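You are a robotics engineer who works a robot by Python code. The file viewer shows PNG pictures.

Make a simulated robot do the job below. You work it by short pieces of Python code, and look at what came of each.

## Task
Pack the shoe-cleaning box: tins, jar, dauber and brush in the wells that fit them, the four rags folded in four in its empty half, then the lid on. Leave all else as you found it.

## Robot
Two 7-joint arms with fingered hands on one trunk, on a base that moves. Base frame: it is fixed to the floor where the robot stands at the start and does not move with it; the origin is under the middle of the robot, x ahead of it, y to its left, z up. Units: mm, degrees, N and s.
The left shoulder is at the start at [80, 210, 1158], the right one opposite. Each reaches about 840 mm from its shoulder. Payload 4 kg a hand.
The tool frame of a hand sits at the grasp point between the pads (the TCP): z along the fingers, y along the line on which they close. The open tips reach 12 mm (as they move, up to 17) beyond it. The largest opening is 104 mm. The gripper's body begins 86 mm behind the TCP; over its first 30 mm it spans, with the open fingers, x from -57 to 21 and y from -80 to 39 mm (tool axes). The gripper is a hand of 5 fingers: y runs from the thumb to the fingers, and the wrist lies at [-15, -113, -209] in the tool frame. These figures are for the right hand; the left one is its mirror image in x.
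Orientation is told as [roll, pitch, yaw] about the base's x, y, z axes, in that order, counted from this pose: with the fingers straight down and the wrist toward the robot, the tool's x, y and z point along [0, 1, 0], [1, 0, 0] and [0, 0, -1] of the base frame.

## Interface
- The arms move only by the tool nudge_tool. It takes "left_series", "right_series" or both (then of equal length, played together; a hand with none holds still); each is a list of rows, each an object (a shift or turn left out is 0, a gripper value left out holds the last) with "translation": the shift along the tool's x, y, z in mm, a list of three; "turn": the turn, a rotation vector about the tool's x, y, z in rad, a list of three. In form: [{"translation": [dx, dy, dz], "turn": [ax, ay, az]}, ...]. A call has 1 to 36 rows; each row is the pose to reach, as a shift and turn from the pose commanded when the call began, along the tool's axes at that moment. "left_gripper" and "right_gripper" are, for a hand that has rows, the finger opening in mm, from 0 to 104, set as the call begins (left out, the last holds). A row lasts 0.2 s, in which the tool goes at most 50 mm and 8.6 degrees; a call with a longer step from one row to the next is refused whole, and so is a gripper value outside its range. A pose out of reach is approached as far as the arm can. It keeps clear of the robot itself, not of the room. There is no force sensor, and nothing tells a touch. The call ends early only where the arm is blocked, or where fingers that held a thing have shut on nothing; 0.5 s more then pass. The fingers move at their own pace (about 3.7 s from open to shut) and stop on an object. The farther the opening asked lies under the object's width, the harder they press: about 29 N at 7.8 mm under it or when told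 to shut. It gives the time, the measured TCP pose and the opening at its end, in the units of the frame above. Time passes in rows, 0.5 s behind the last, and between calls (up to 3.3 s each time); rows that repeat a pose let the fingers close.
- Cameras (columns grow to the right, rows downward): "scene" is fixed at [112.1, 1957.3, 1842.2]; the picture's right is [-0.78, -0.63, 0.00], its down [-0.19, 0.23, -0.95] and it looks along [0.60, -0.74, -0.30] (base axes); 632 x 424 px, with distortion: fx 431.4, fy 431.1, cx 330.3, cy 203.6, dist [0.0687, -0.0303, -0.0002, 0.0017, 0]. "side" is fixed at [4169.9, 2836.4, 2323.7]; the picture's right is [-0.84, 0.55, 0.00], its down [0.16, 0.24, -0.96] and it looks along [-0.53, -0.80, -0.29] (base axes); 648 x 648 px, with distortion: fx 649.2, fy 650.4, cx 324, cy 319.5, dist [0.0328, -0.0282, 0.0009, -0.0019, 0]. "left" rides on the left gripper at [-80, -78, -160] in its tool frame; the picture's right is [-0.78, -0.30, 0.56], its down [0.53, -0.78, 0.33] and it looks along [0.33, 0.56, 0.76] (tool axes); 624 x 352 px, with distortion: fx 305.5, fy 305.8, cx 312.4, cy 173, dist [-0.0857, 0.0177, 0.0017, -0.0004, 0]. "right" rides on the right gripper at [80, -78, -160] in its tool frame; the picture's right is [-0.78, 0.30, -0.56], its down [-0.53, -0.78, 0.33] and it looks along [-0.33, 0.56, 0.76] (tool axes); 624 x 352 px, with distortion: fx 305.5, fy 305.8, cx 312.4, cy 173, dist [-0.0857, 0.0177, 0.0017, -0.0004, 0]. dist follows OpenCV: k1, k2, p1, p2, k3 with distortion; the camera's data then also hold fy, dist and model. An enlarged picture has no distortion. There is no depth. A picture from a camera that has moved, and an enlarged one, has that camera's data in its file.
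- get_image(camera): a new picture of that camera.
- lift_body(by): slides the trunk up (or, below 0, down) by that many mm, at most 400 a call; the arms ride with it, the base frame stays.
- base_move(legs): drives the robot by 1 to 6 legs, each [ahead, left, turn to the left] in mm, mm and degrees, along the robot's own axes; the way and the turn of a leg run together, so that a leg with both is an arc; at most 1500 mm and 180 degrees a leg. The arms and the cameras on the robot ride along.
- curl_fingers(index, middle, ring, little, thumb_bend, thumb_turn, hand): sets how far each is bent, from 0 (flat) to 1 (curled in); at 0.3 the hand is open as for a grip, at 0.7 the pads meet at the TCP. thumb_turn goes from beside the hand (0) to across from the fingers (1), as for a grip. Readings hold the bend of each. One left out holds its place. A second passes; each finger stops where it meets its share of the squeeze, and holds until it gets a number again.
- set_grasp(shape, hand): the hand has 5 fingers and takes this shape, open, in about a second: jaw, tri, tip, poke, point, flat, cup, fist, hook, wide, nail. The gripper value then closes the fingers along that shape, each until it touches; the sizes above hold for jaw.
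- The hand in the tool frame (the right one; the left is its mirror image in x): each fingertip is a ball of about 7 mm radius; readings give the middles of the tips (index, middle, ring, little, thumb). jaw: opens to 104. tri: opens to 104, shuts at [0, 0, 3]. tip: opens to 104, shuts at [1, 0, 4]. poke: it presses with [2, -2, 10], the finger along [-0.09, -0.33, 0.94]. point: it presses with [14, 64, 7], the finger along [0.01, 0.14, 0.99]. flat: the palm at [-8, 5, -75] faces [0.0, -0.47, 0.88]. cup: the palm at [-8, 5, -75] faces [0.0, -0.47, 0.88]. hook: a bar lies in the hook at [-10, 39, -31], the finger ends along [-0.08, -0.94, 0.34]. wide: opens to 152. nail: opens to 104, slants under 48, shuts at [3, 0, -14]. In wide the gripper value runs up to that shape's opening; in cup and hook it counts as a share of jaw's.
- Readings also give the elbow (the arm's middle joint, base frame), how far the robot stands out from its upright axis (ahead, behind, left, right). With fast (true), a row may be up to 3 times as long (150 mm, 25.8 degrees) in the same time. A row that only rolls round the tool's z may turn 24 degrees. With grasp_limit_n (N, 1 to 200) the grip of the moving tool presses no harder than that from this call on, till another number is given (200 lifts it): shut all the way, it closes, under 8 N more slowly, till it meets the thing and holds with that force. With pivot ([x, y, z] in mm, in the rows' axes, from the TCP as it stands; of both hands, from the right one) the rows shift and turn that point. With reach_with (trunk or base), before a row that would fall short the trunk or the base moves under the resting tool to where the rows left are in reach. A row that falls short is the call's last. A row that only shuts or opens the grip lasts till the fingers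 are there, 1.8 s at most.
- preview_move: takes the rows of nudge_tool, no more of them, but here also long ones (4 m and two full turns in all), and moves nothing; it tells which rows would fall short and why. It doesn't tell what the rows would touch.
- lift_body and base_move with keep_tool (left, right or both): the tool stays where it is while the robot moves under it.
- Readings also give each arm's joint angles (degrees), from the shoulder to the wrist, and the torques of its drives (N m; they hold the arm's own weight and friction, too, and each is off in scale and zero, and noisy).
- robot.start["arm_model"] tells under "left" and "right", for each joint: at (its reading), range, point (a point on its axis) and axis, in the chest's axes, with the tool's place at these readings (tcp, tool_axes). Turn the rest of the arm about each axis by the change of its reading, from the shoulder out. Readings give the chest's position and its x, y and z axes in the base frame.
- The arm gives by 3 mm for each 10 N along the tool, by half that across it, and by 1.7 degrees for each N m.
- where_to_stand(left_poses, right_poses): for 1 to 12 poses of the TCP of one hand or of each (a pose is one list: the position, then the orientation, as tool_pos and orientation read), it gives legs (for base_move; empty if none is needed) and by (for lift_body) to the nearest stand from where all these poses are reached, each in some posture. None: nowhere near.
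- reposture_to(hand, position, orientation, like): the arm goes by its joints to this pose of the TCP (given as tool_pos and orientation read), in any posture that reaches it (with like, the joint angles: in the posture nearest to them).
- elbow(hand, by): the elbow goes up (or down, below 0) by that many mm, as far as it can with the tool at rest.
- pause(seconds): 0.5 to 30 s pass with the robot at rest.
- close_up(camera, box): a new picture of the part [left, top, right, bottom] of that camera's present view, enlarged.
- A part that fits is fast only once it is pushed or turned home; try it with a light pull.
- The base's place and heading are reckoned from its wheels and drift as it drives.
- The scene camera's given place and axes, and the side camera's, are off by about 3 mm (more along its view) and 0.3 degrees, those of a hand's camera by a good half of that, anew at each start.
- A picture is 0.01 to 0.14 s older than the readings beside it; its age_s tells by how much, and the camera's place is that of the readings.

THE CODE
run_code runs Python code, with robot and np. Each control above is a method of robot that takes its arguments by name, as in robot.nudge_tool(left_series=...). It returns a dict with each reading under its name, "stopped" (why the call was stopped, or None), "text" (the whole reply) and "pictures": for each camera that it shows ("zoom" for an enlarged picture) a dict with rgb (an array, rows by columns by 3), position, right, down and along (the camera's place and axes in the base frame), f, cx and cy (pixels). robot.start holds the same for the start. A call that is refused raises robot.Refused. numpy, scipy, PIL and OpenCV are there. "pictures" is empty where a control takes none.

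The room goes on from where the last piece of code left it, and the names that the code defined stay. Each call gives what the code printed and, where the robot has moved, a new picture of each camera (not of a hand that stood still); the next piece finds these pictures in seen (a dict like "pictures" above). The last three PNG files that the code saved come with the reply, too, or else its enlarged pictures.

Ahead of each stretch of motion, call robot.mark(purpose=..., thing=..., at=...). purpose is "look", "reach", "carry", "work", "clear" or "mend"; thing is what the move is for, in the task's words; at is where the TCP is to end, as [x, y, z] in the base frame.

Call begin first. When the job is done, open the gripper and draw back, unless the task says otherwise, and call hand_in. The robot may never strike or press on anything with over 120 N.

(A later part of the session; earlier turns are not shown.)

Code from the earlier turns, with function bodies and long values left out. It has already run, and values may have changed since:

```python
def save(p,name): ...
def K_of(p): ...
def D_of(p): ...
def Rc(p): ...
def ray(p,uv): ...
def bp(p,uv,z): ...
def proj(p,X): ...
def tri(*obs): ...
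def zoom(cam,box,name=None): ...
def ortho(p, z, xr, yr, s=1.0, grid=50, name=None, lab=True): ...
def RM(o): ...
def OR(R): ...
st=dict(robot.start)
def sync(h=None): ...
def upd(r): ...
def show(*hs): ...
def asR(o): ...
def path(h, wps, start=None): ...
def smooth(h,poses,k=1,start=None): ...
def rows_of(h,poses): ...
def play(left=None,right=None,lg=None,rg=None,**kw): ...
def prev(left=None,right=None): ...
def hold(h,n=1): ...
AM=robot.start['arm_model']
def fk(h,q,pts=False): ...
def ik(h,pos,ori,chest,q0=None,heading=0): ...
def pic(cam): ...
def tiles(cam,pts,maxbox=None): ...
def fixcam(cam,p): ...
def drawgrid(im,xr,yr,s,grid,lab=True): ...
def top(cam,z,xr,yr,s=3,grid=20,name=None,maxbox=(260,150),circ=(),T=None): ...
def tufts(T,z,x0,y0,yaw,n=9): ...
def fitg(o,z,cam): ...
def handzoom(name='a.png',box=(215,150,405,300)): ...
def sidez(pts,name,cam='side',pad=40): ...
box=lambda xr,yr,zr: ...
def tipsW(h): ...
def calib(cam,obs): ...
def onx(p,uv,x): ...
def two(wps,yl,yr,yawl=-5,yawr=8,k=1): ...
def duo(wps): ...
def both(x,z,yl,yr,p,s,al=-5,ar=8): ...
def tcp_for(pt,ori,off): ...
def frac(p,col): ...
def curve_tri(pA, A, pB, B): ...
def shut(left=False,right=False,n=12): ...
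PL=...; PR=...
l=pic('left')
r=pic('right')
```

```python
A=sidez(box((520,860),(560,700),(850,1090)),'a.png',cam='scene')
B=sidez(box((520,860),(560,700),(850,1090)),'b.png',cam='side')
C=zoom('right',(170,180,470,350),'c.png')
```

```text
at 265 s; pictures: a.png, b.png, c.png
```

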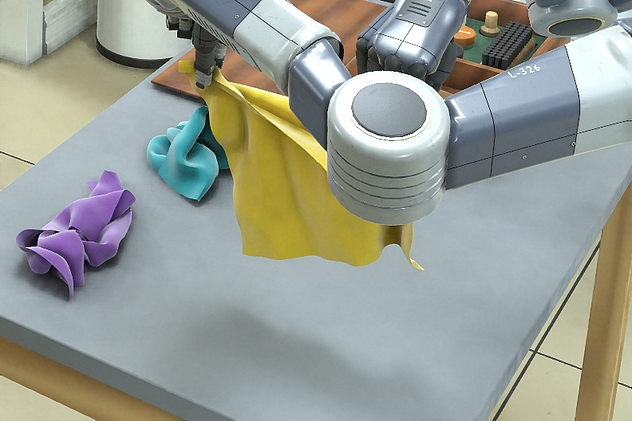

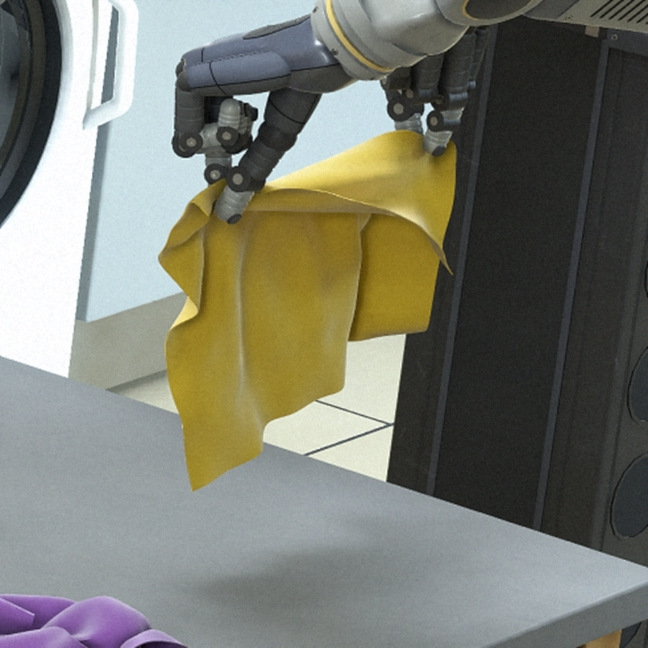

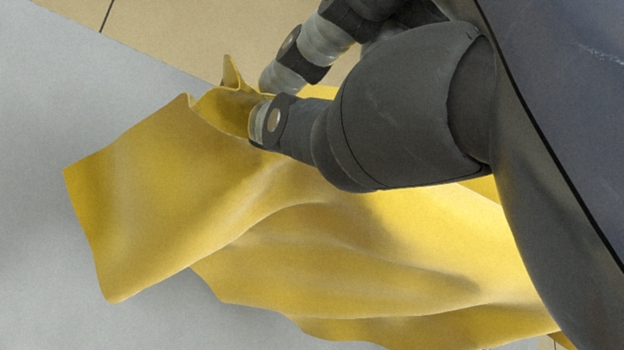

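```python
print('C2',tri((A,(243,254)),(B,(192,491))))
print('C3',tri((A,(425,269)),(B,(452,275))),tri((A,(425,269)),(B,(452,275)),(C,(226,54))))
print('C4',tri((B,(428,331)),(C,(63,169))),tri((A,(382,250)),(B,(428,331))))
print('C1',tri((A,(178,66)),(B,(159,260))))
print('mid',tri((B,(344,388)),(C,(221,302))),tri((B,(352,341)),(C,(110,303))))
```

```text
C2 (array([767. , 600.9, 860. ]), [1.9, 1.9])
C3 (array([559. , 635.9, 963.2]), [13.5, 13.5]) (array([581.5, 660.9, 984. ]), [35.1, 16.2, 29.8])
C4 (array([568.4, 620.8, 935.8]), [1.6, 1.6]) (array([602.7, 642.4, 951.3]), [2.2, 2.2])
C1 (array([ 854.9,  611.3, 1046.3]), [9.4, 9.4])
mid (array([664.3, 608.3, 917.1]), [18.2, 18.2]) (array([608.3, 584.1, 927.8]), [9.9, 9.9])
at 265 s; pictures: none, as the robot has not moved
```

```python
print(AM['left']['range'])
PL,PR=duo([([720,610,1065],[0,-10,-70],[560,505,1020],[0,-8,55],40),
           ([590,570,1030],[0,-15,-58],[550,378,960],[0,-8,20],40),
           ([620,560,990],[0,-15,-58],[585,363,920],[0,-8,12],30),
           ([740,556,880],[0,-12,-58],[675,358,855],[0,-5,10],35),
           ([815,556,835],[0,-8,-58],[740,358,830],[0,-3,10],30)])
print(len(PL),[round(float(np.linalg.norm(a[0]-b[0]))) for a,b in zip(PL,PR)])
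r=robot.preview_move(left_series=rows_of('left',PL),right_series=rows_of('right',PR)); print(r['text'])
q=st['left_joint angles']
for p,R in PL[::2]:
    q,e,el=ik('left',p,R,st['chest position'],q); print(p.round(),q,e,el)
```

```text
[[-107.0, 107.0], [-66.0, 124.0], [-147.0, 147.0], [2.0, 147.0], [-164.0, 164.0], [-115.0, 115.0], [-172.0, 172.0]]
19 [202, 195, 193, 193, 190, 187, 190, 197, 206, 210, 211, 210, 209, 209, 209, 210, 210, 211, 212]
every row is in reach
left fingertips at the last pose, as now bent (base frame): [[813.0, 554.0, 832.0], [815.0, 569.0, 892.0], [828.0, 581.0, 899.0], [837.0, 589.0, 904.0], [814.0, 565.0, 830.0]]
right fingertips at the last pose, as now bent (base frame): [[744.0, 361.0, 826.0], [736.0, 348.0, 888.0], [737.0, 332.0, 895.0], [738.0, 320.0, 900.0], [730.0, 355.0, 826.0]]
[ 786.  618. 1069.] [ 48.  79. -73.  71. -68.  77. 122.] 0.0 [ 501.  878. 1192.]
[ 742.  612. 1066.] [ 57.  76. -75.  87. -71.  71. 132.] 0.0 [ 460.  902. 1178.]
[ 694.  602. 1058.] [ 66.  73. -79. 102. -77.  65. 142.] 0.0 [ 415.  917. 1163.]
[ 642.  586. 1044.] [ 76.  68. -85. 117. -85.  59. 151.] 0.0 [ 364.  924. 1144.]
[ 600.  571. 1027.] [ 86.  63. -94. 128. -96.  54. 158.] 0.0 [ 316.  918. 1123.]
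[622. 561. 990.] [  83.   59.  -99.  122. -102.   50.  156.] 0.0 [ 331.  908. 1105.]
[668. 558. 946.] [  74.   56.  -99.  110. -102.   47.  151.] 0.0 [ 367.  895. 1091.]
[716. 557. 902.] [  64.   54.  -97.   95. -100.   44.  144.] 0.0 [ 405.  877. 1081.]
[765. 556. 865.] [ 53.  53. -92.  80. -95.  43. 136.] 0.0 [ 446.  854. 1078.]
[815. 556. 835.] [ 40.  54. -86.  62. -89.  43. 128.] 0.0 [ 491.  821. 1081.]
at 265 s; pictures: scene, side
```

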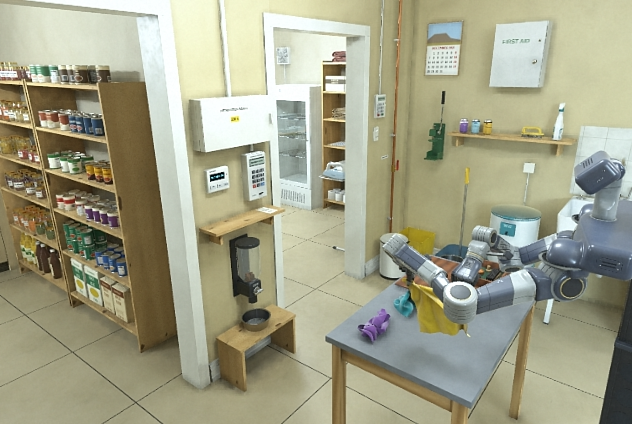

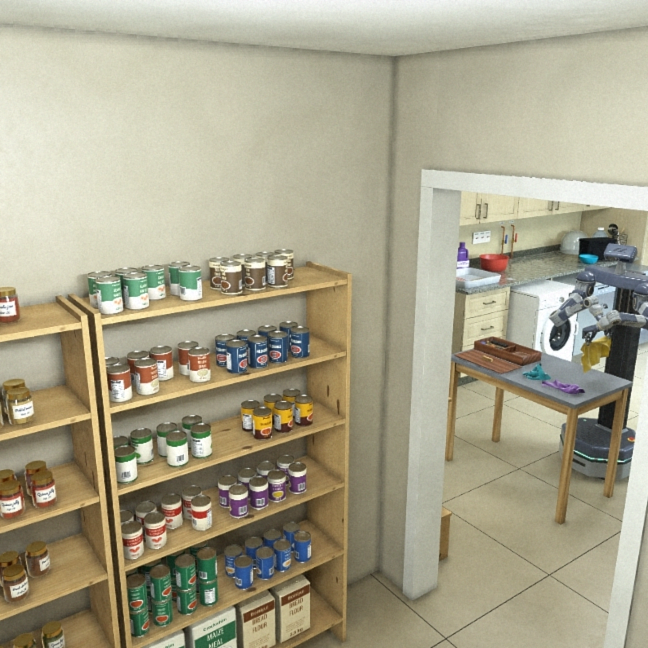

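```python
PL,PR=duo([([725,612,1065],[0,-10,-70],[560,500,1020],[0,-8,55],36),
           ([580,570,1030],[0,-15,-58],[548,372,960],[0,-8,20],34),
           ([610,560,990],[0,-15,-58],[582,362,920],[0,-8,12],22),
           ([735,556,885],[0,-12,-58],[672,358,858],[0,-5,10],33),
           ([812,556,835],[0,-8,-58],[738,358,830],[0,-3,10],28)])
robot.mark(purpose='work',thing='yellow rag',at=[812,556,835])
play(left=PL,right=PR)
show()
a=sidez(box((520,900),(300,700),(800,900)),'a.png',cam='scene')
b=sidez(box((520,900),(300,700),(800,900)),'b.png',cam='side')
im=top('scene',803,(500,900),(280,700),s=2,grid=20,name='c.png')
```

```text
left off by 5.3 [-3.5 -4.  -0.2]
left [808.5, 552.0, 834.8] [-0.5, -8.5, -57.8] w 0.0 q [41.1, 54.1, -86.3, 64.3, -89.8, 42.9, 129.5] elb [484.0, 824.0, 1078.0]
right [738.0, 359.1, 830.6] [0.0, -3.0, 10.2] w 0.0 q [45.5, 28.8, -85.8, 93.4, 5.7, -61.7, 37.5] elb [403.0, 113.0, 991.0]
t 270.0 base [235.6, 437.6, 0.3] chest [239.7, 439.3, 1254.6]
at 271 s; pictures: scene, right, left, side, a.png, b.png, c.png
```

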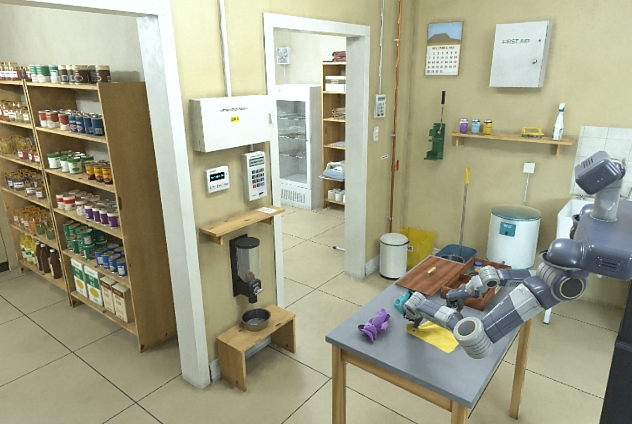

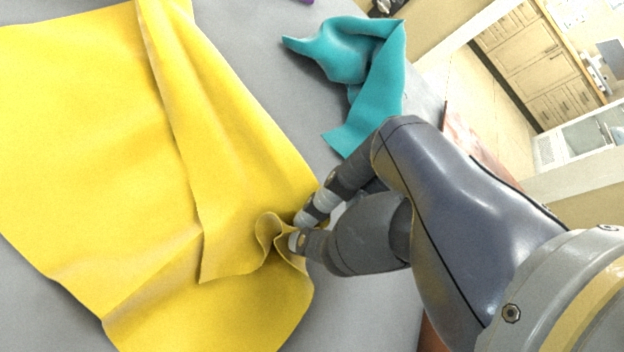

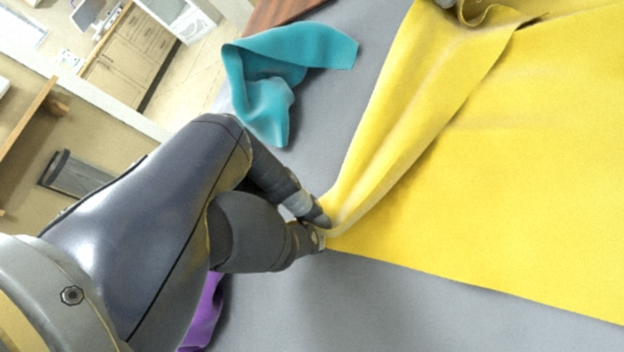

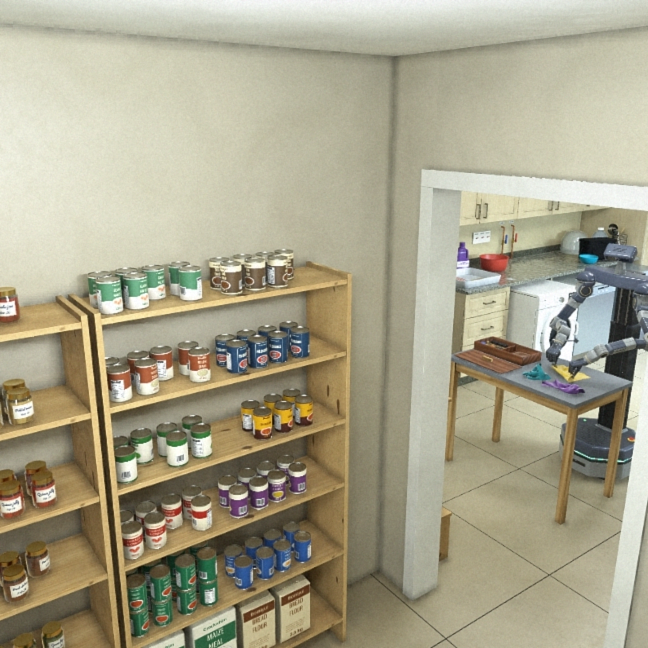

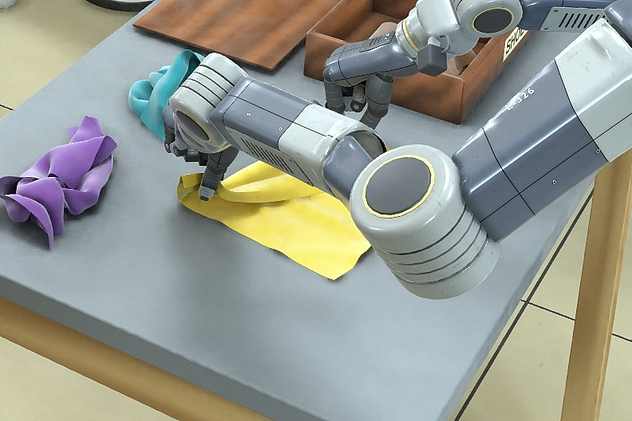

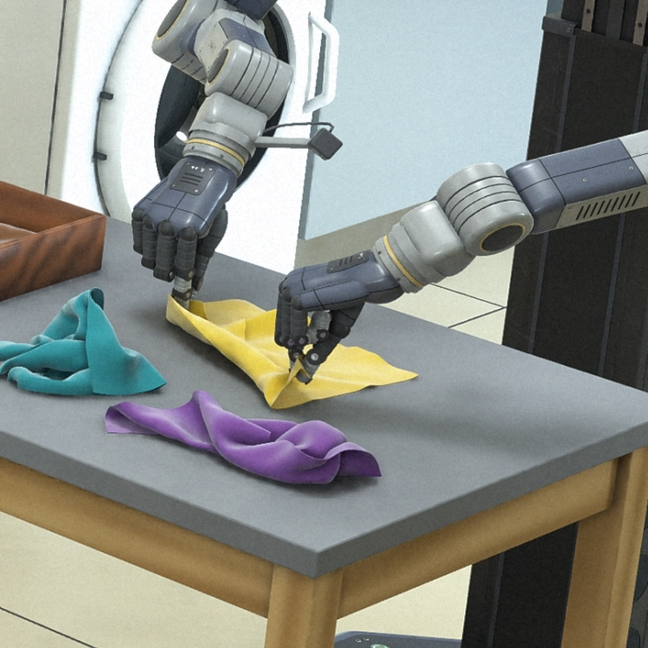

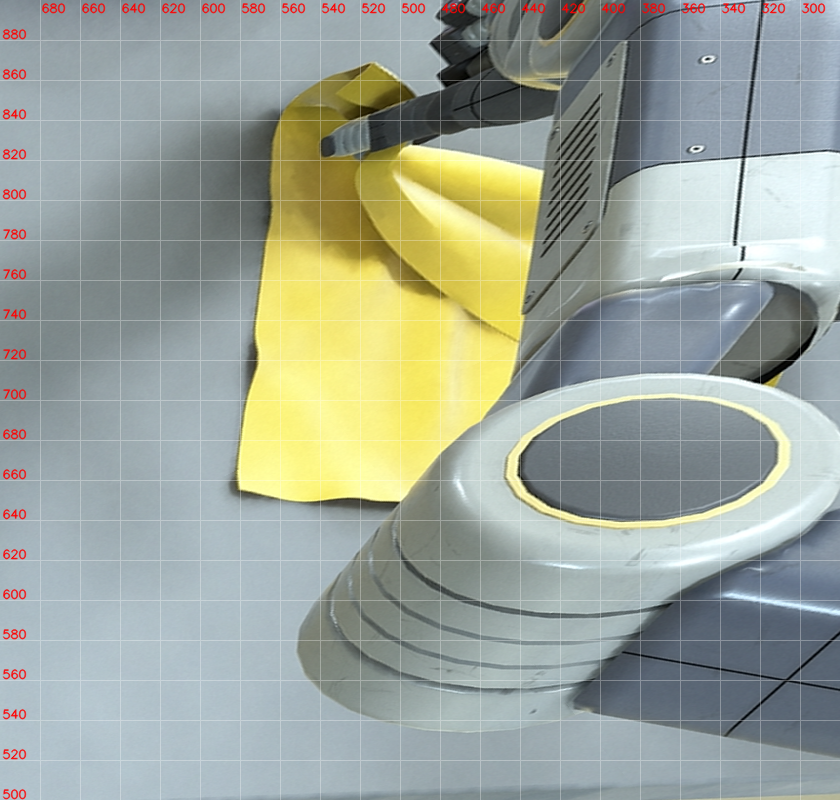

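```python
ch=np.array(st['chest position'])
q0,e,_=ik('left',[800,560,930],[0,-8,-58],ch); print(q0,e)
q1,e,el=ik('left',[660,575,930],[0,-2,-5],ch,[45,25,-80,100,10,-70,30]); print(q1,e,el)
for t in np.linspace(0,1,9):
    p,R=fk('left',q0+(q1-q0)*t); print((p+ch).round(),np.round(OR(R)))
im=top('side',802,(560,900),(260,640),s=2,grid=20,name='a.png')
im=top('right',802,(560,900),(260,640),s=2,grid=20,name='b.png')
```

```text
[ 46.  63. -85.  77. -91.  50. 143.] 0.0
[ 68.  25. -94. 121.   7. -84.  31.] 0.0 [347. 773. 984.]
[800. 557. 929.] [ -1.  -8. -57.]
[811. 500. 975.] [  3. -29. -59.]
[ 826.  480. 1029.] [  6. -46. -55.]
[ 842.  495. 1068.] [  4. -57. -40.]
[ 850.  533. 1078.] [ -4. -58. -18.]
[ 840.  571. 1054.] [ -9. -51.  -1.]
[ 805.  595. 1008.] [ -6. -37.   5.]
[742. 594. 958.] [ -2. -20.   3.]
[659. 577. 926.] [ 0. -1. -5.]
at 272 s; pictures: a.png, b.png
```

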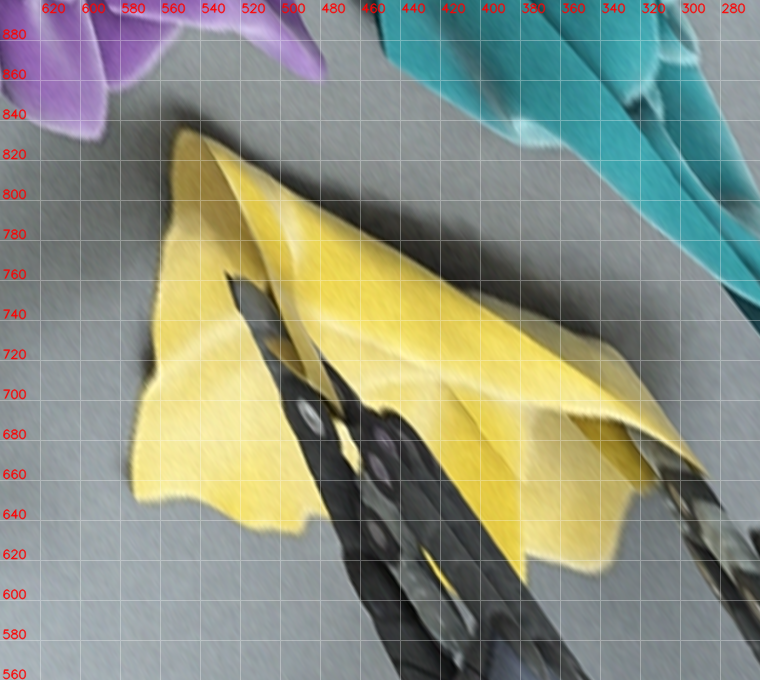

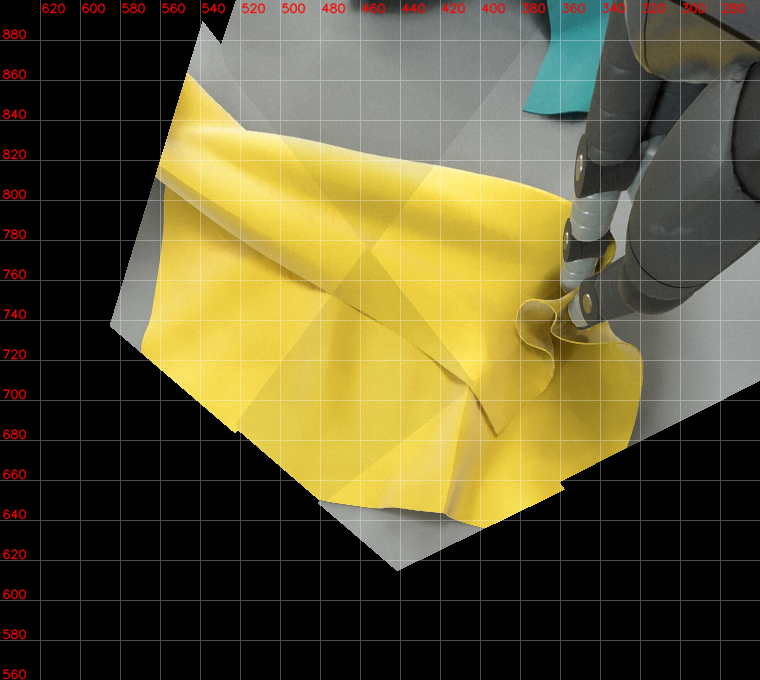

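```python
robot.mark(purpose='clear',thing='yellow rag',at=[800,556,915])
play(left=hold('left',1),right=hold('right',1),lg=34,rg=34)
show()
PL=path('left',[([810,556,875],None,25),([800,558,915],None,30)])
PR=smooth('right',path('right',[([738,358,875],None,25),([640,352,885],[0,-2,0],40)]))
r=play(left=PL,right=PR)
show()
```

```text
left [810.8, 556.4, 835.1] [-0.1, -8.3, -57.7] w 35.1 q [41.1, 54.3, -86.2, 64.0, -89.9, 42.9, 129.3] elb [484.0, 825.0, 1079.0]
right [738.0, 357.1, 829.7] [0.0, -3.0, 10.1] w 35.5 q [46.0, 28.5, -85.8, 93.3, 5.6, -61.4, 37.0] elb [401.0, 114.0, 990.0]
t 272.9 base [235.6, 437.6, 0.3] chest [239.0, 439.4, 1254.6]
left [798.6, 558.0, 915.3] [-0.1, -8.3, -57.7] w 35.0 q [46.0, 62.1, -86.4, 76.9, -92.2, 48.0, 142.3] elb [484.0, 854.0, 1114.0]
right [639.2, 352.1, 884.9] [-0.1, -2.2, 0.1] w 35.5 q [66.9, 21.4, -109.3, 117.0, -8.5, -82.2, 47.9] elb [345.0, 116.0, 978.0]
t 275.1 base [235.6, 437.6, 0.3] chest [238.7, 439.5, 1254.9]
at 275 s; pictures: scene, right, left, side
```

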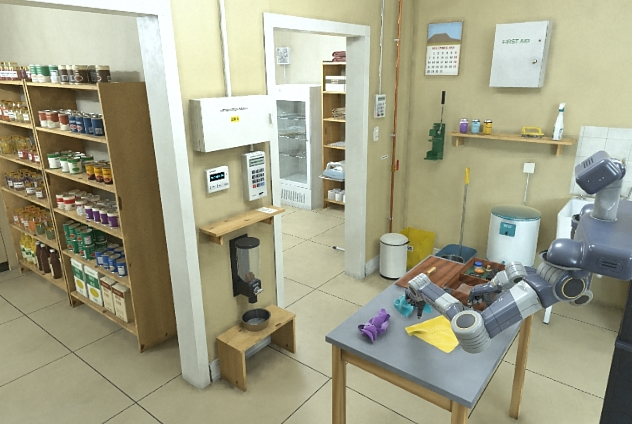

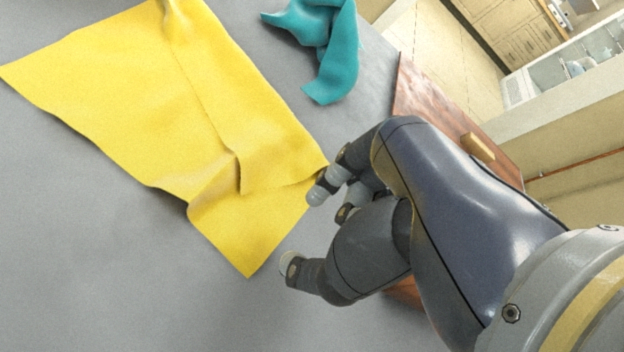

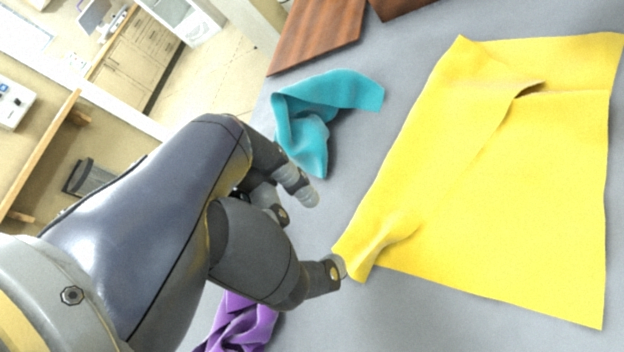

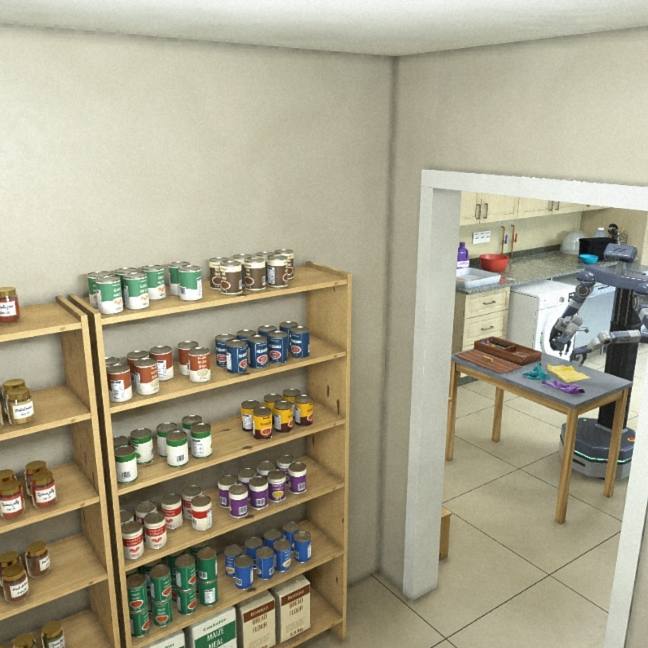

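```python
im=top('left',802,(580,900),(280,620),s=2.2,grid=20,name='a.png')
im=top('right',802,(580,900),(280,620),s=2.2,grid=20,name='b.png')
TL_teal1=zoom('left',(240,50,410,190),'c.png'); TR_teal1=zoom('right',(230,0,400,120))
```

```text
at 275 s; pictures: a.png, b.png, c.png
```

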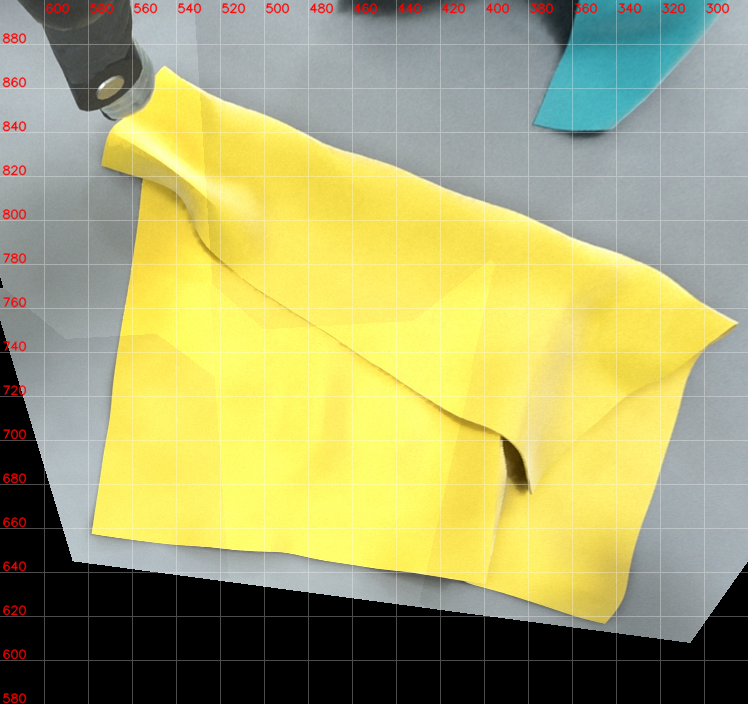

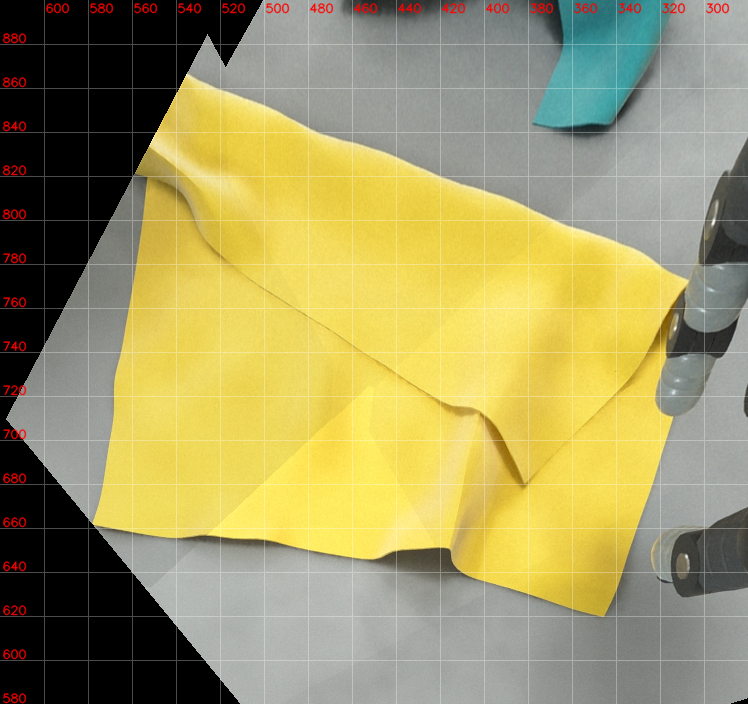

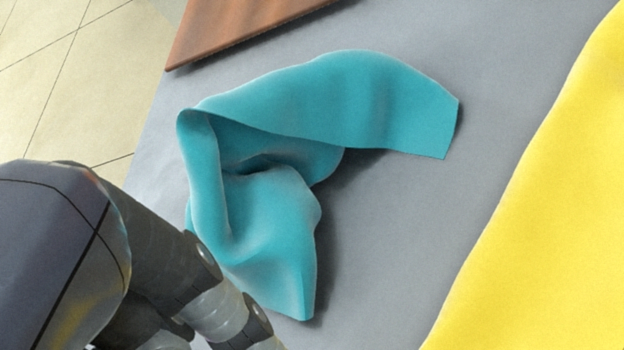

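```python
robot.mark(purpose='reach',thing='yellow rag',at=[681,565,812])
q1,e,el=ik('left',[681,565,880],[0,-2,-8],ch,[55,30,-80,110,15,-70,25]); print(q1,e,el)
r=upd(robot.reposture_to(hand='left',position=[681,565,880],orientation=[0,-2,-8],like=[float(v) for v in q1]))
sync('left'); show()
PL=path('left',[([681,565,826],[0,-1.5,-8],25)])
PR=path('right',[([645,349,826],[0,-1.5,-14],25)])
play(left=PL,right=PR); show()
handzoom('a.png')
```

```text
[ 69.  26. -99. 112.   7. -72.  31.] 0.0 [346. 779. 986.]
left [680.8, 565.4, 879.7] [0.2, -2.1, -8.0] w 35.0 q [68.7, 24.7, -98.1, 111.7, 6.3, -72.0, 29.8] elb [342.0, 776.0, 984.0]
right [639.0, 351.9, 884.8] [-0.1, -2.2, 0.1] w 35.5 q [66.9, 21.3, -109.2, 116.8, -8.4, -82.1, 47.8] elb [345.0, 116.0, 978.0]
t 279.1 base [235.6, 437.6, 0.3] chest [237.8, 439.2, 1255.1]
left [681.2, 564.2, 826.2] [-0.2, -1.6, -8.0] w 35.0 q [75.4, 23.4, -107.3, 104.0, 3.4, -62.1, 31.5] elb [327.0, 775.0, 982.0]
right [644.2, 349.6, 826.5] [-0.1, -1.3, -13.8] w 35.5 q [67.9, 15.6, -112.9, 105.4, -19.4, -80.5, 62.3] elb [333.0, 141.0, 968.0]
t 280.8 base [235.6, 437.6, 0.3] chest [237.8, 439.3, 1255.1]
at 281 s; pictures: scene, right, left, side, a.png
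```

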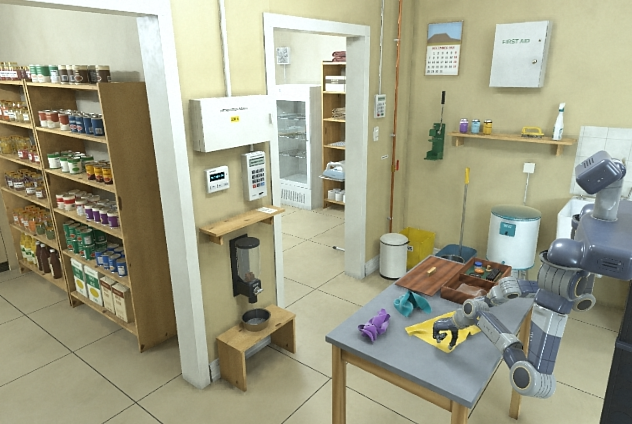

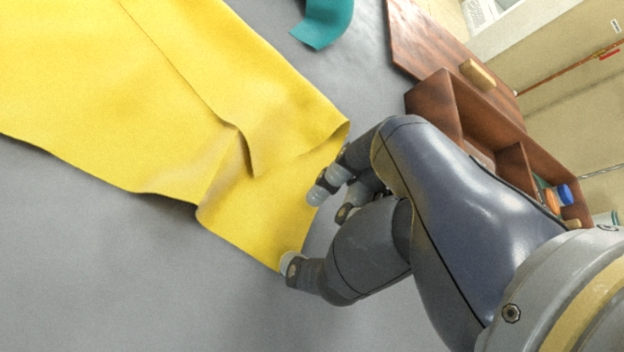

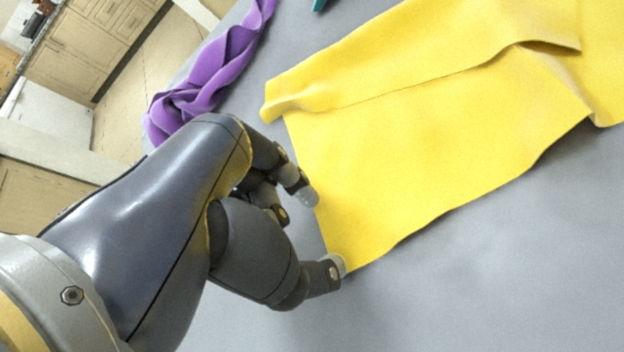

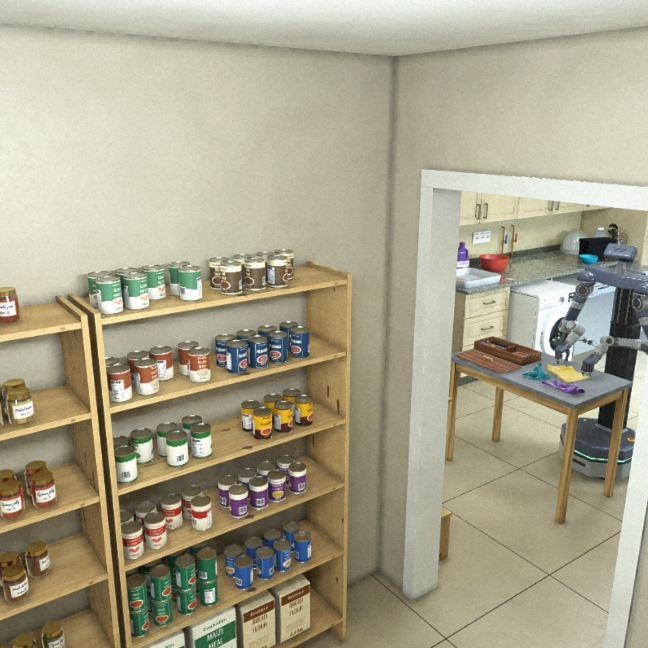

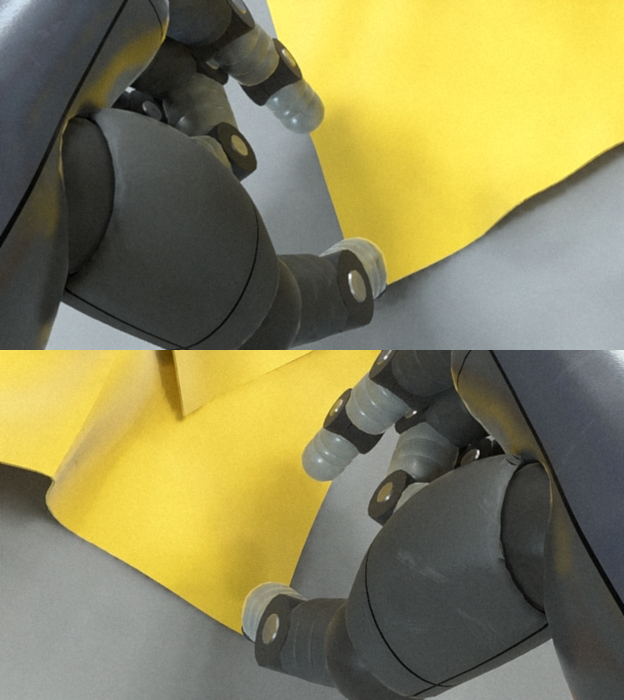

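```python
def landing(h,z=802,name=None,r=45):
    t=np.array(tipsW(h)); c=np.array(st[h+'_tool_pos'])
    return top(h,z,(c[0]-r,c[0]+r),(c[1]-r,c[1]+r),s=4,grid=10,circ=[(t[0][0],t[0][1],14),(t[4][0],t[4][1],14)],name=name)
print(np.round(tipsW('left')),np.round(tipsW('right')))
save(np.hstack([landing('left'),landing('right')]),'a.png')
```

```text
[[705. 561. 822.]
 [677. 573. 872.]
 [676. 590. 882.]
 [676. 601. 888.]
 [657. 567. 823.]] [[668. 344. 822.]
 [638. 343. 874.]
 [630. 327. 883.]
 [626. 318. 889.]
 [620. 355. 823.]]
at 281 s; pictures: a.png
```

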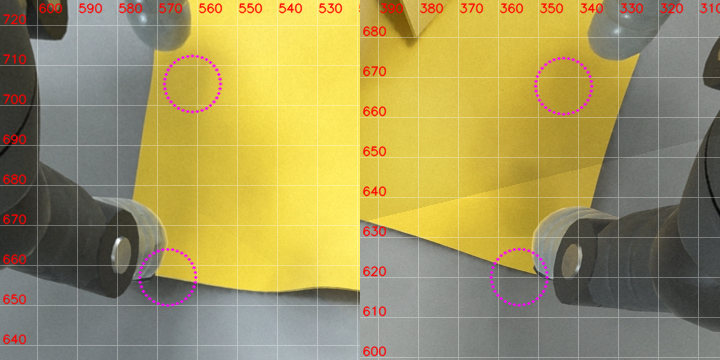

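```python
PL=path('left',[([684,564.5,809.3],None,9)]); PR=path('right',[([648,348,809.3],None,9)])
play(left=PL,right=PR); show()
shut(left=True,right=True); show()
robot.mark(purpose='work',thing='yellow rag',at=[640,565,1075])
PL,PR=duo([([686,563,850],[0,-3,-8],[652,349,850],[0,-3,-10],20)])
play(left=PL,right=PR); show()
handzoom('a.png')
```

```text
left [683.1, 564.0, 812.6] [-0.2, -1.4, -8.0] w 35.3 q [75.1, 23.0, -107.4, 101.1, 3.1, -59.6, 31.6] elb [328.0, 773.0, 982.1]
right [646.9, 348.1, 812.6] [0.0, -1.3, -13.9] w 35.9 q [68.2, 16.2, -113.6, 102.6, -19.1, -77.8, 63.8] elb [334.0, 138.0, 970.0]
t 281.6 base [235.6, 437.6, 0.3] chest [235.8, 439.3, 1255.4]
left off by 4.4 [-1.3 -1.7  3.8]
left [682.7, 562.8, 813.1] [-0.4, -1.4, -8.1] w 0.0 q [75.0, 23.0, -107.3, 101.2, 3.2, -59.7, 31.6] elb [328.0, 773.0, 981.0]
right [646.6, 348.3, 812.6] [0.1, -1.2, -13.8] w 0.0 q [68.2, 16.1, -113.4, 102.7, -19.0, -77.8, 63.7] elb [334.0, 138.0, 969.0]
t 284.5 base [235.6, 437.6, 0.3] chest [235.5, 439.2, 1255.1]
left [686.8, 562.9, 850.5] [-0.3, -2.6, -8.0] w 0.0 q [72.2, 23.4, -102.5, 106.9, 4.4, -65.5, 30.3] elb [334.0, 772.0, 981.0]
right [652.3, 349.1, 850.4] [0.2, -2.9, -9.8] w 0.0 q [66.2, 17.1, -109.9, 109.0, -17.1, -80.4, 57.5] elb [338.0, 135.0, 970.0]
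t 285.6 base [235.7, 437.6, 0.3] chest [238.1, 439.2, 1255.0]
at 286 s; pictures: scene, right, left, side, a.png
```

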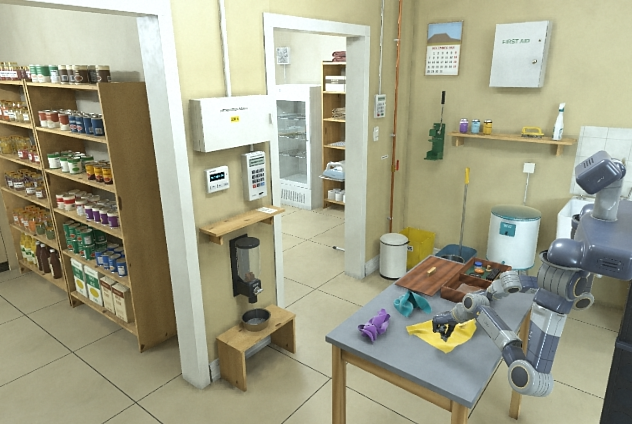

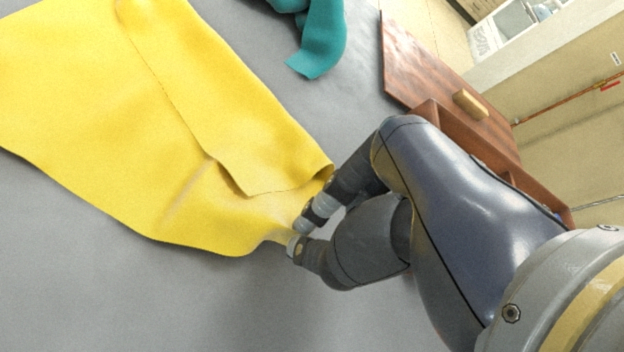

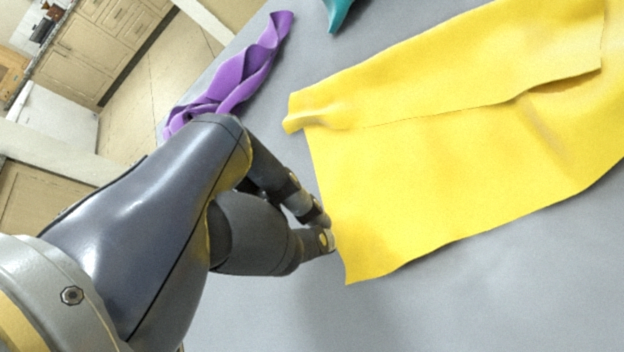

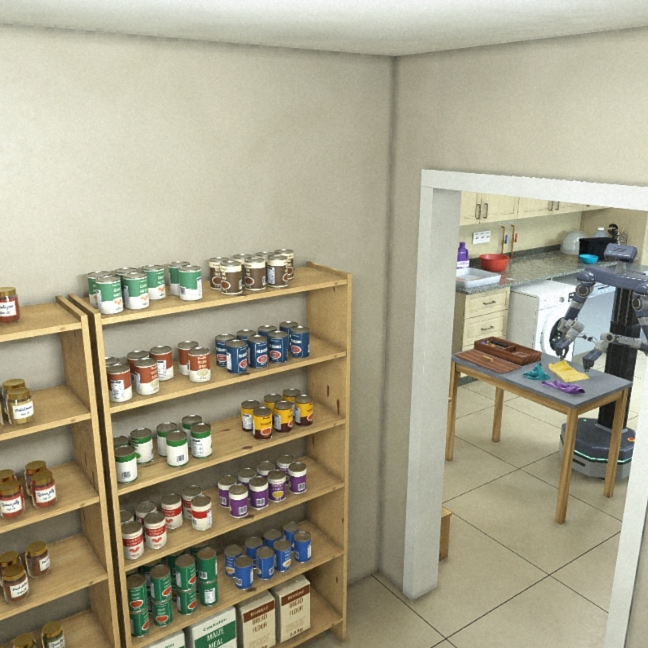

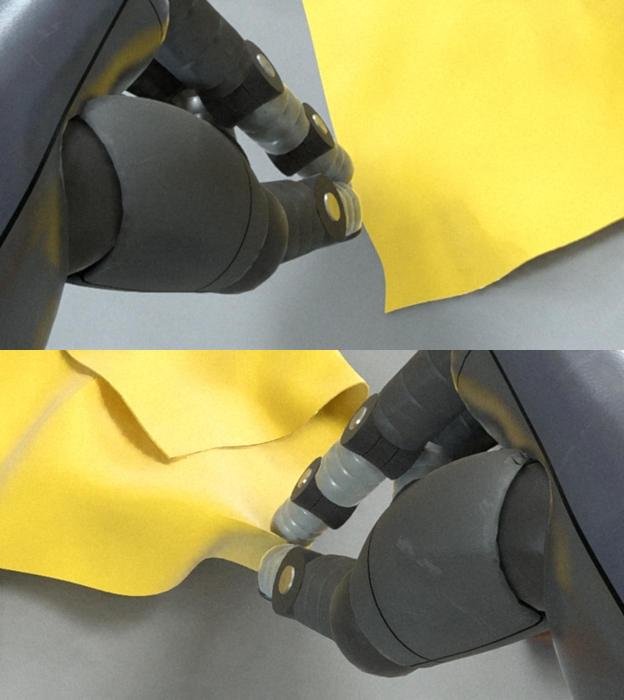

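```python
im=top('left',802,(620,760),(480,620),s=4,grid=10,name='a.png')
zoom('right',(240,190,340,280),'b.png')
print([ (k,v) for k,v in st.items() if 'tip' in k or 'bend' in k or 'finger' in k])
```

```text
[('left_bend', [0.69, 0.96, 0.98, 0.99, 0.7, 1.0]), ('left_fingertips', [[-1.6, 4.5, 4.1], [8.2, -3.2, -51.8], [25.5, -7.4, -59.8], [36.6, -7.5, -66.2], [0.9, -7.8, 4.3]]), ('right_bend', [0.71, 1.0, 1.0, 1.0, 0.66, 1.0]), ('right_fingertips', [[2.3, -0.4, 3.2], [-8.3, -2.2, -59.9], [-24.3, -4.1, -66.2], [-37.3, -5.5, -70.0], [-0.1, -12.8, 3.0]])]
at 290 s; pictures: a.png, b.png
```

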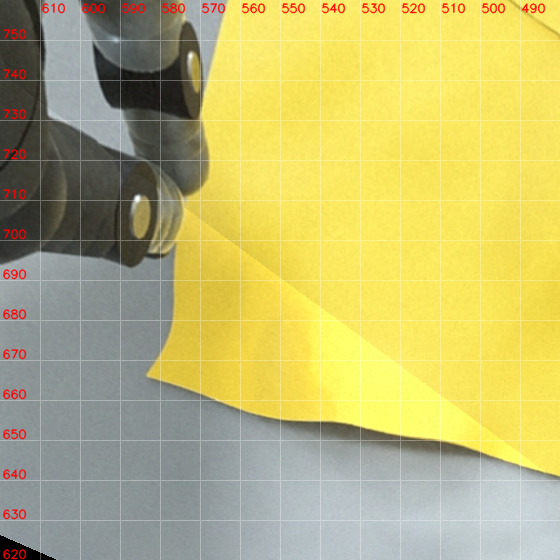

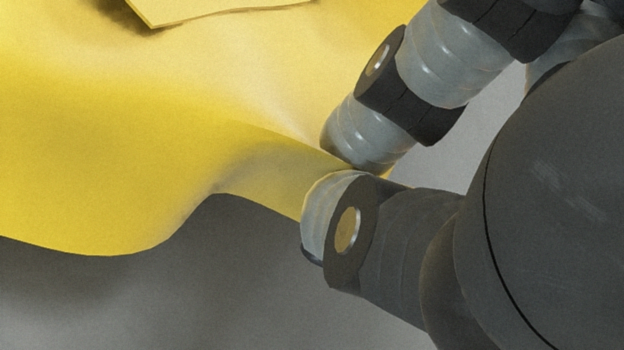

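```python
A=sidez(box((630,730),(520,620),(800,860)),'a.png',cam='scene')
B=sidez(box((630,730),(520,620),(800,860)),'b.png',cam='side')
C=zoom('left',(290,200,440,310),'c.png')
```

```text
at 294 s; pictures: a.png, b.png, c.png
```

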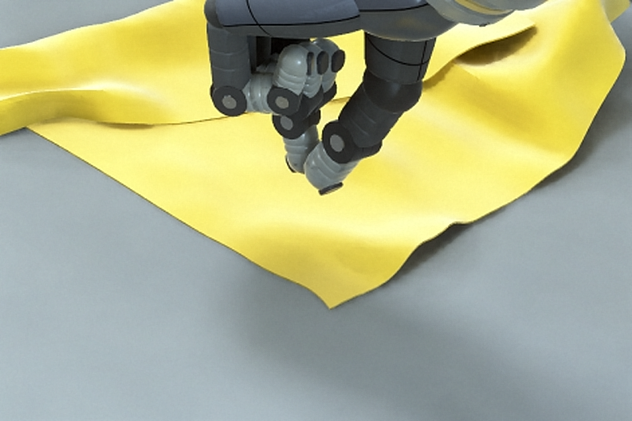

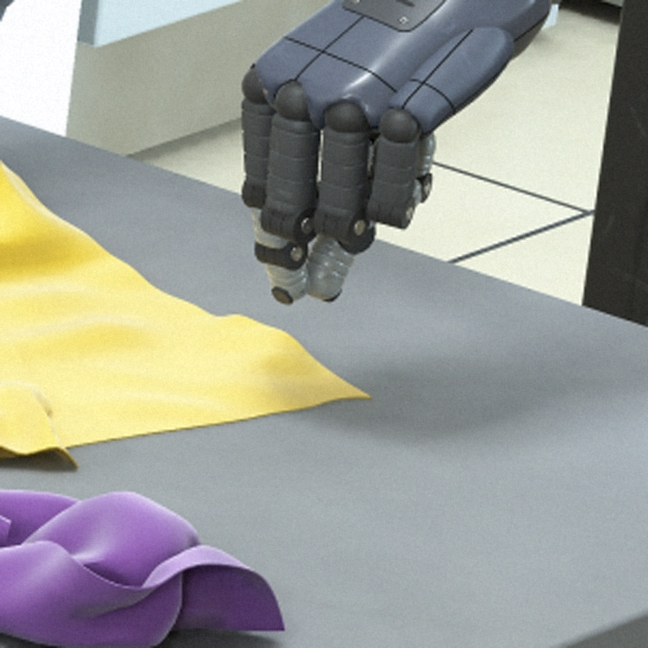

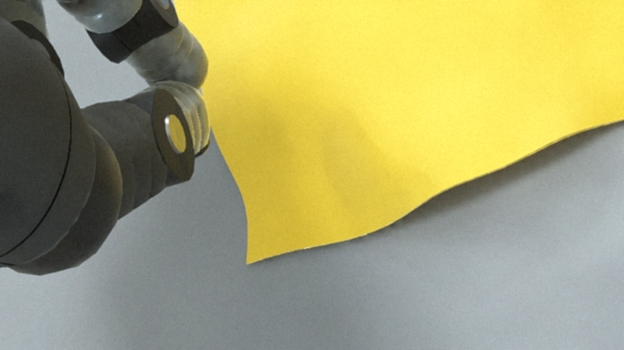

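```python
robot.mark(purpose='mend',thing='yellow rag',at=[692,561,812])
PL=path('left',[([692,561,835],[0,-2.5,-8],5,4)])
play(left=PL,lg=39); show('left')
if st['left_width']<37: play(left=hold('left',3)); show('left')
PL=path('left',[([692,561,809.0],None,10)])
play(left=PL); show('left'); print(np.round(tipsW('left'),1)[[0,4]])
a=zoom('left',(250,160,420,310))
shut(left=True); show('left'); print(np.round(tipsW('left'),1)[[0,4]])
b=zoom('left',(250,160,420,310))
save(np.vstack([a['rgb'],b['rgb']]),'a.png')
A=sidez(box((650,740),(520,620),(800,860)),'b.png',cam='scene')
```

```text
left [692.1, 560.1, 835.2] [-0.3, -2.6, -8.0] w 41.4 q [71.2, 22.6, -102.3, 103.7, 3.4, -62.7, 30.5] elb [334.0, 768.0, 980.0]
t 294.7 base [235.6, 437.6, 0.3] chest [237.9, 439.2, 1255.1]
left off by 4.2 [-0.5 -1.2  4. ]
left [691.5, 559.8, 813.0] [-0.4, -2.7, -8.0] w 40.1 q [73.5, 22.1, -105.6, 100.1, 2.1, -58.3, 31.5] elb [329.0, 768.0, 979.0]
t 295.7 base [235.6, 437.6, 0.3] chest [236.5, 438.8, 1255.3]
[[719.  554.5 810.6]
 [665.  563.1 809.2]]
left off by 4.5 [-0.9 -1.9  4. ]
left [691.1, 559.1, 813.0] [-0.4, -2.3, -8.1] w 0.0 q [72.8, 22.1, -104.8, 100.0, 2.5, -58.9, 31.1] elb [331.0, 767.0, 979.0]
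t 298.7 base [235.6, 437.6, 0.3] chest [236.4, 438.7, 1255.1]
[[692.4 556.3 809. ]
 [685.4 560.8 808.1]]
at 299 s; pictures: scene, left, side, a.png, b.png
```

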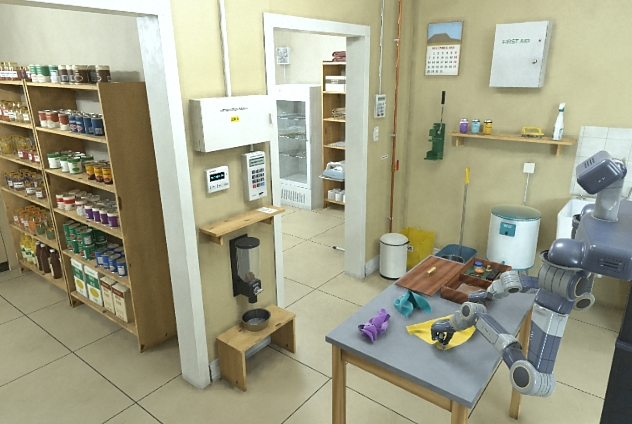

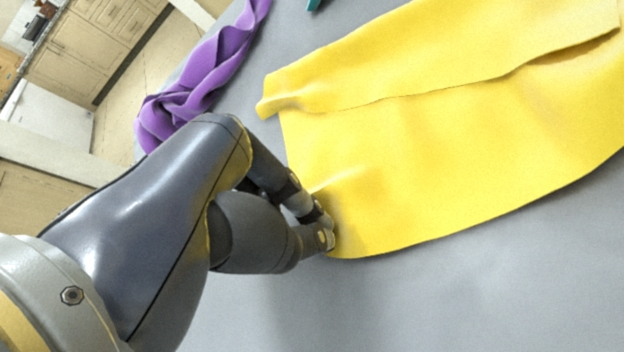

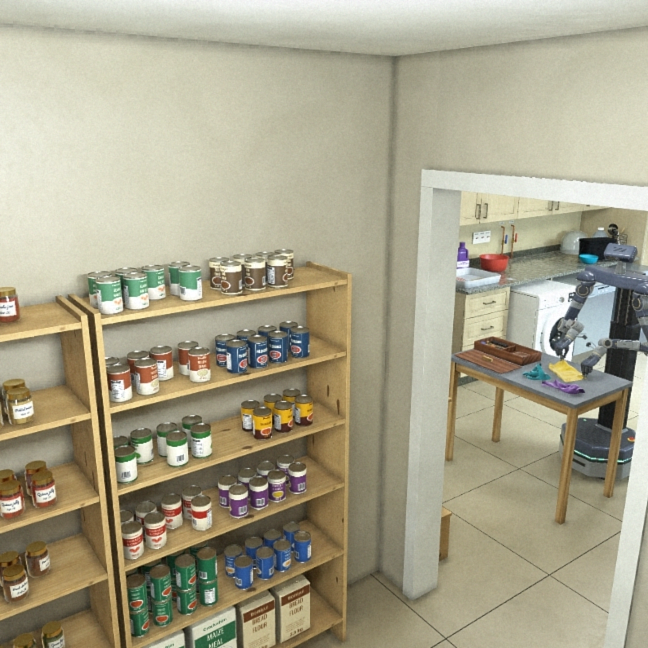

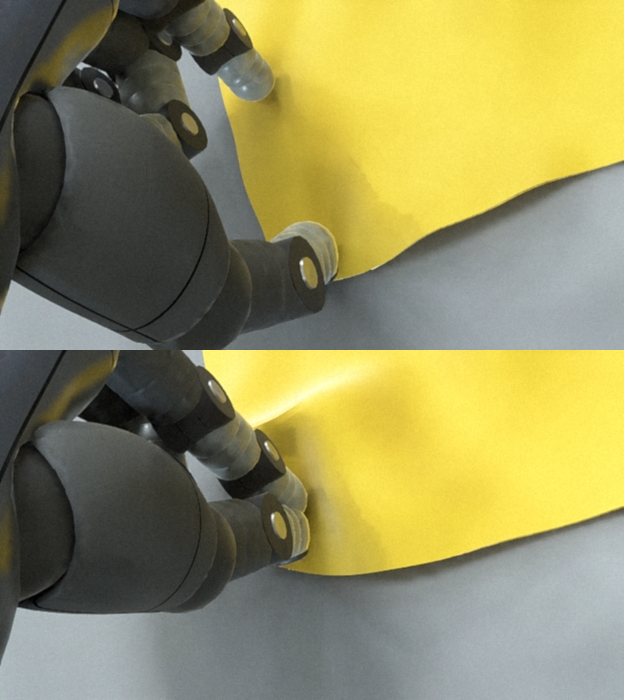

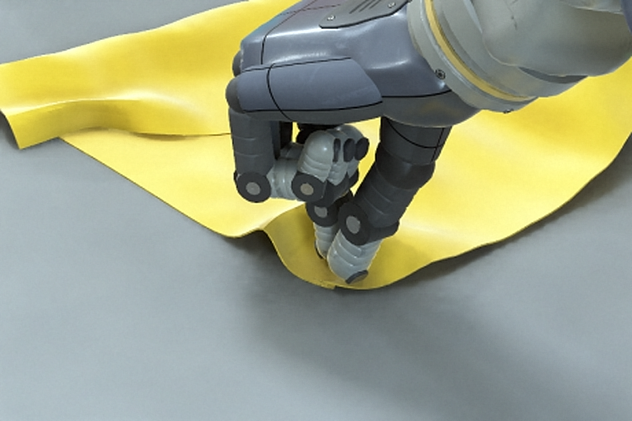

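```python
play(left=hold('left',1),lg=38); 
if st['left_width']<36: play(left=hold('left',3))
show('left'); print(np.round(tipsW('left'),1)[[0,4]])
play(left=path('left',[([692,561,807.5],[0,-0.3,-8],10)])); show('left'); print(np.round(tipsW('left'),1)[[0,4]], st['left_fingertips'])
a=zoom('left',(250,160,420,310),'a.png')
A=sidez(box((650,740),(520,620),(800,860)),'b.png',cam='scene')
```

```text
left [692.5, 560.3, 811.6] [-0.2, -2.4, -8.1] w 18.8 q [73.0, 22.1, -105.1, 99.9, 2.3, -58.5, 31.2] elb [330.0, 768.0, 979.0]
t 301.7 base [235.6, 437.6, 0.3] chest [237.5, 439.0, 1255.1]
[[708.9 557.8 808. ]
 [680.4 560.5 809.3]]
left off by 4.5 [ 1.7 -0.6  4.1]
left [693.7, 560.4, 811.6] [-0.4, -0.6, -8.1] w 19.0 q [69.2, 22.0, -100.6, 99.0, 4.3, -60.7, 29.8] elb [337.0, 765.0, 978.0]
t 302.2 base [235.6, 437.6, 0.3] chest [237.2, 438.9, 1255.2]
[[709.  558.4 809.4]
 [679.6 560.9 810. ]] [[0.2, 15.4, 2.4], [7.6, -4.2, -48.7], [24.3, -6.5, -55.6], [35.4, -7.6, -62.3], [-1.5, -14.0, 1.5]]
at 303 s; pictures: scene, left, side, a.png, b.png
```

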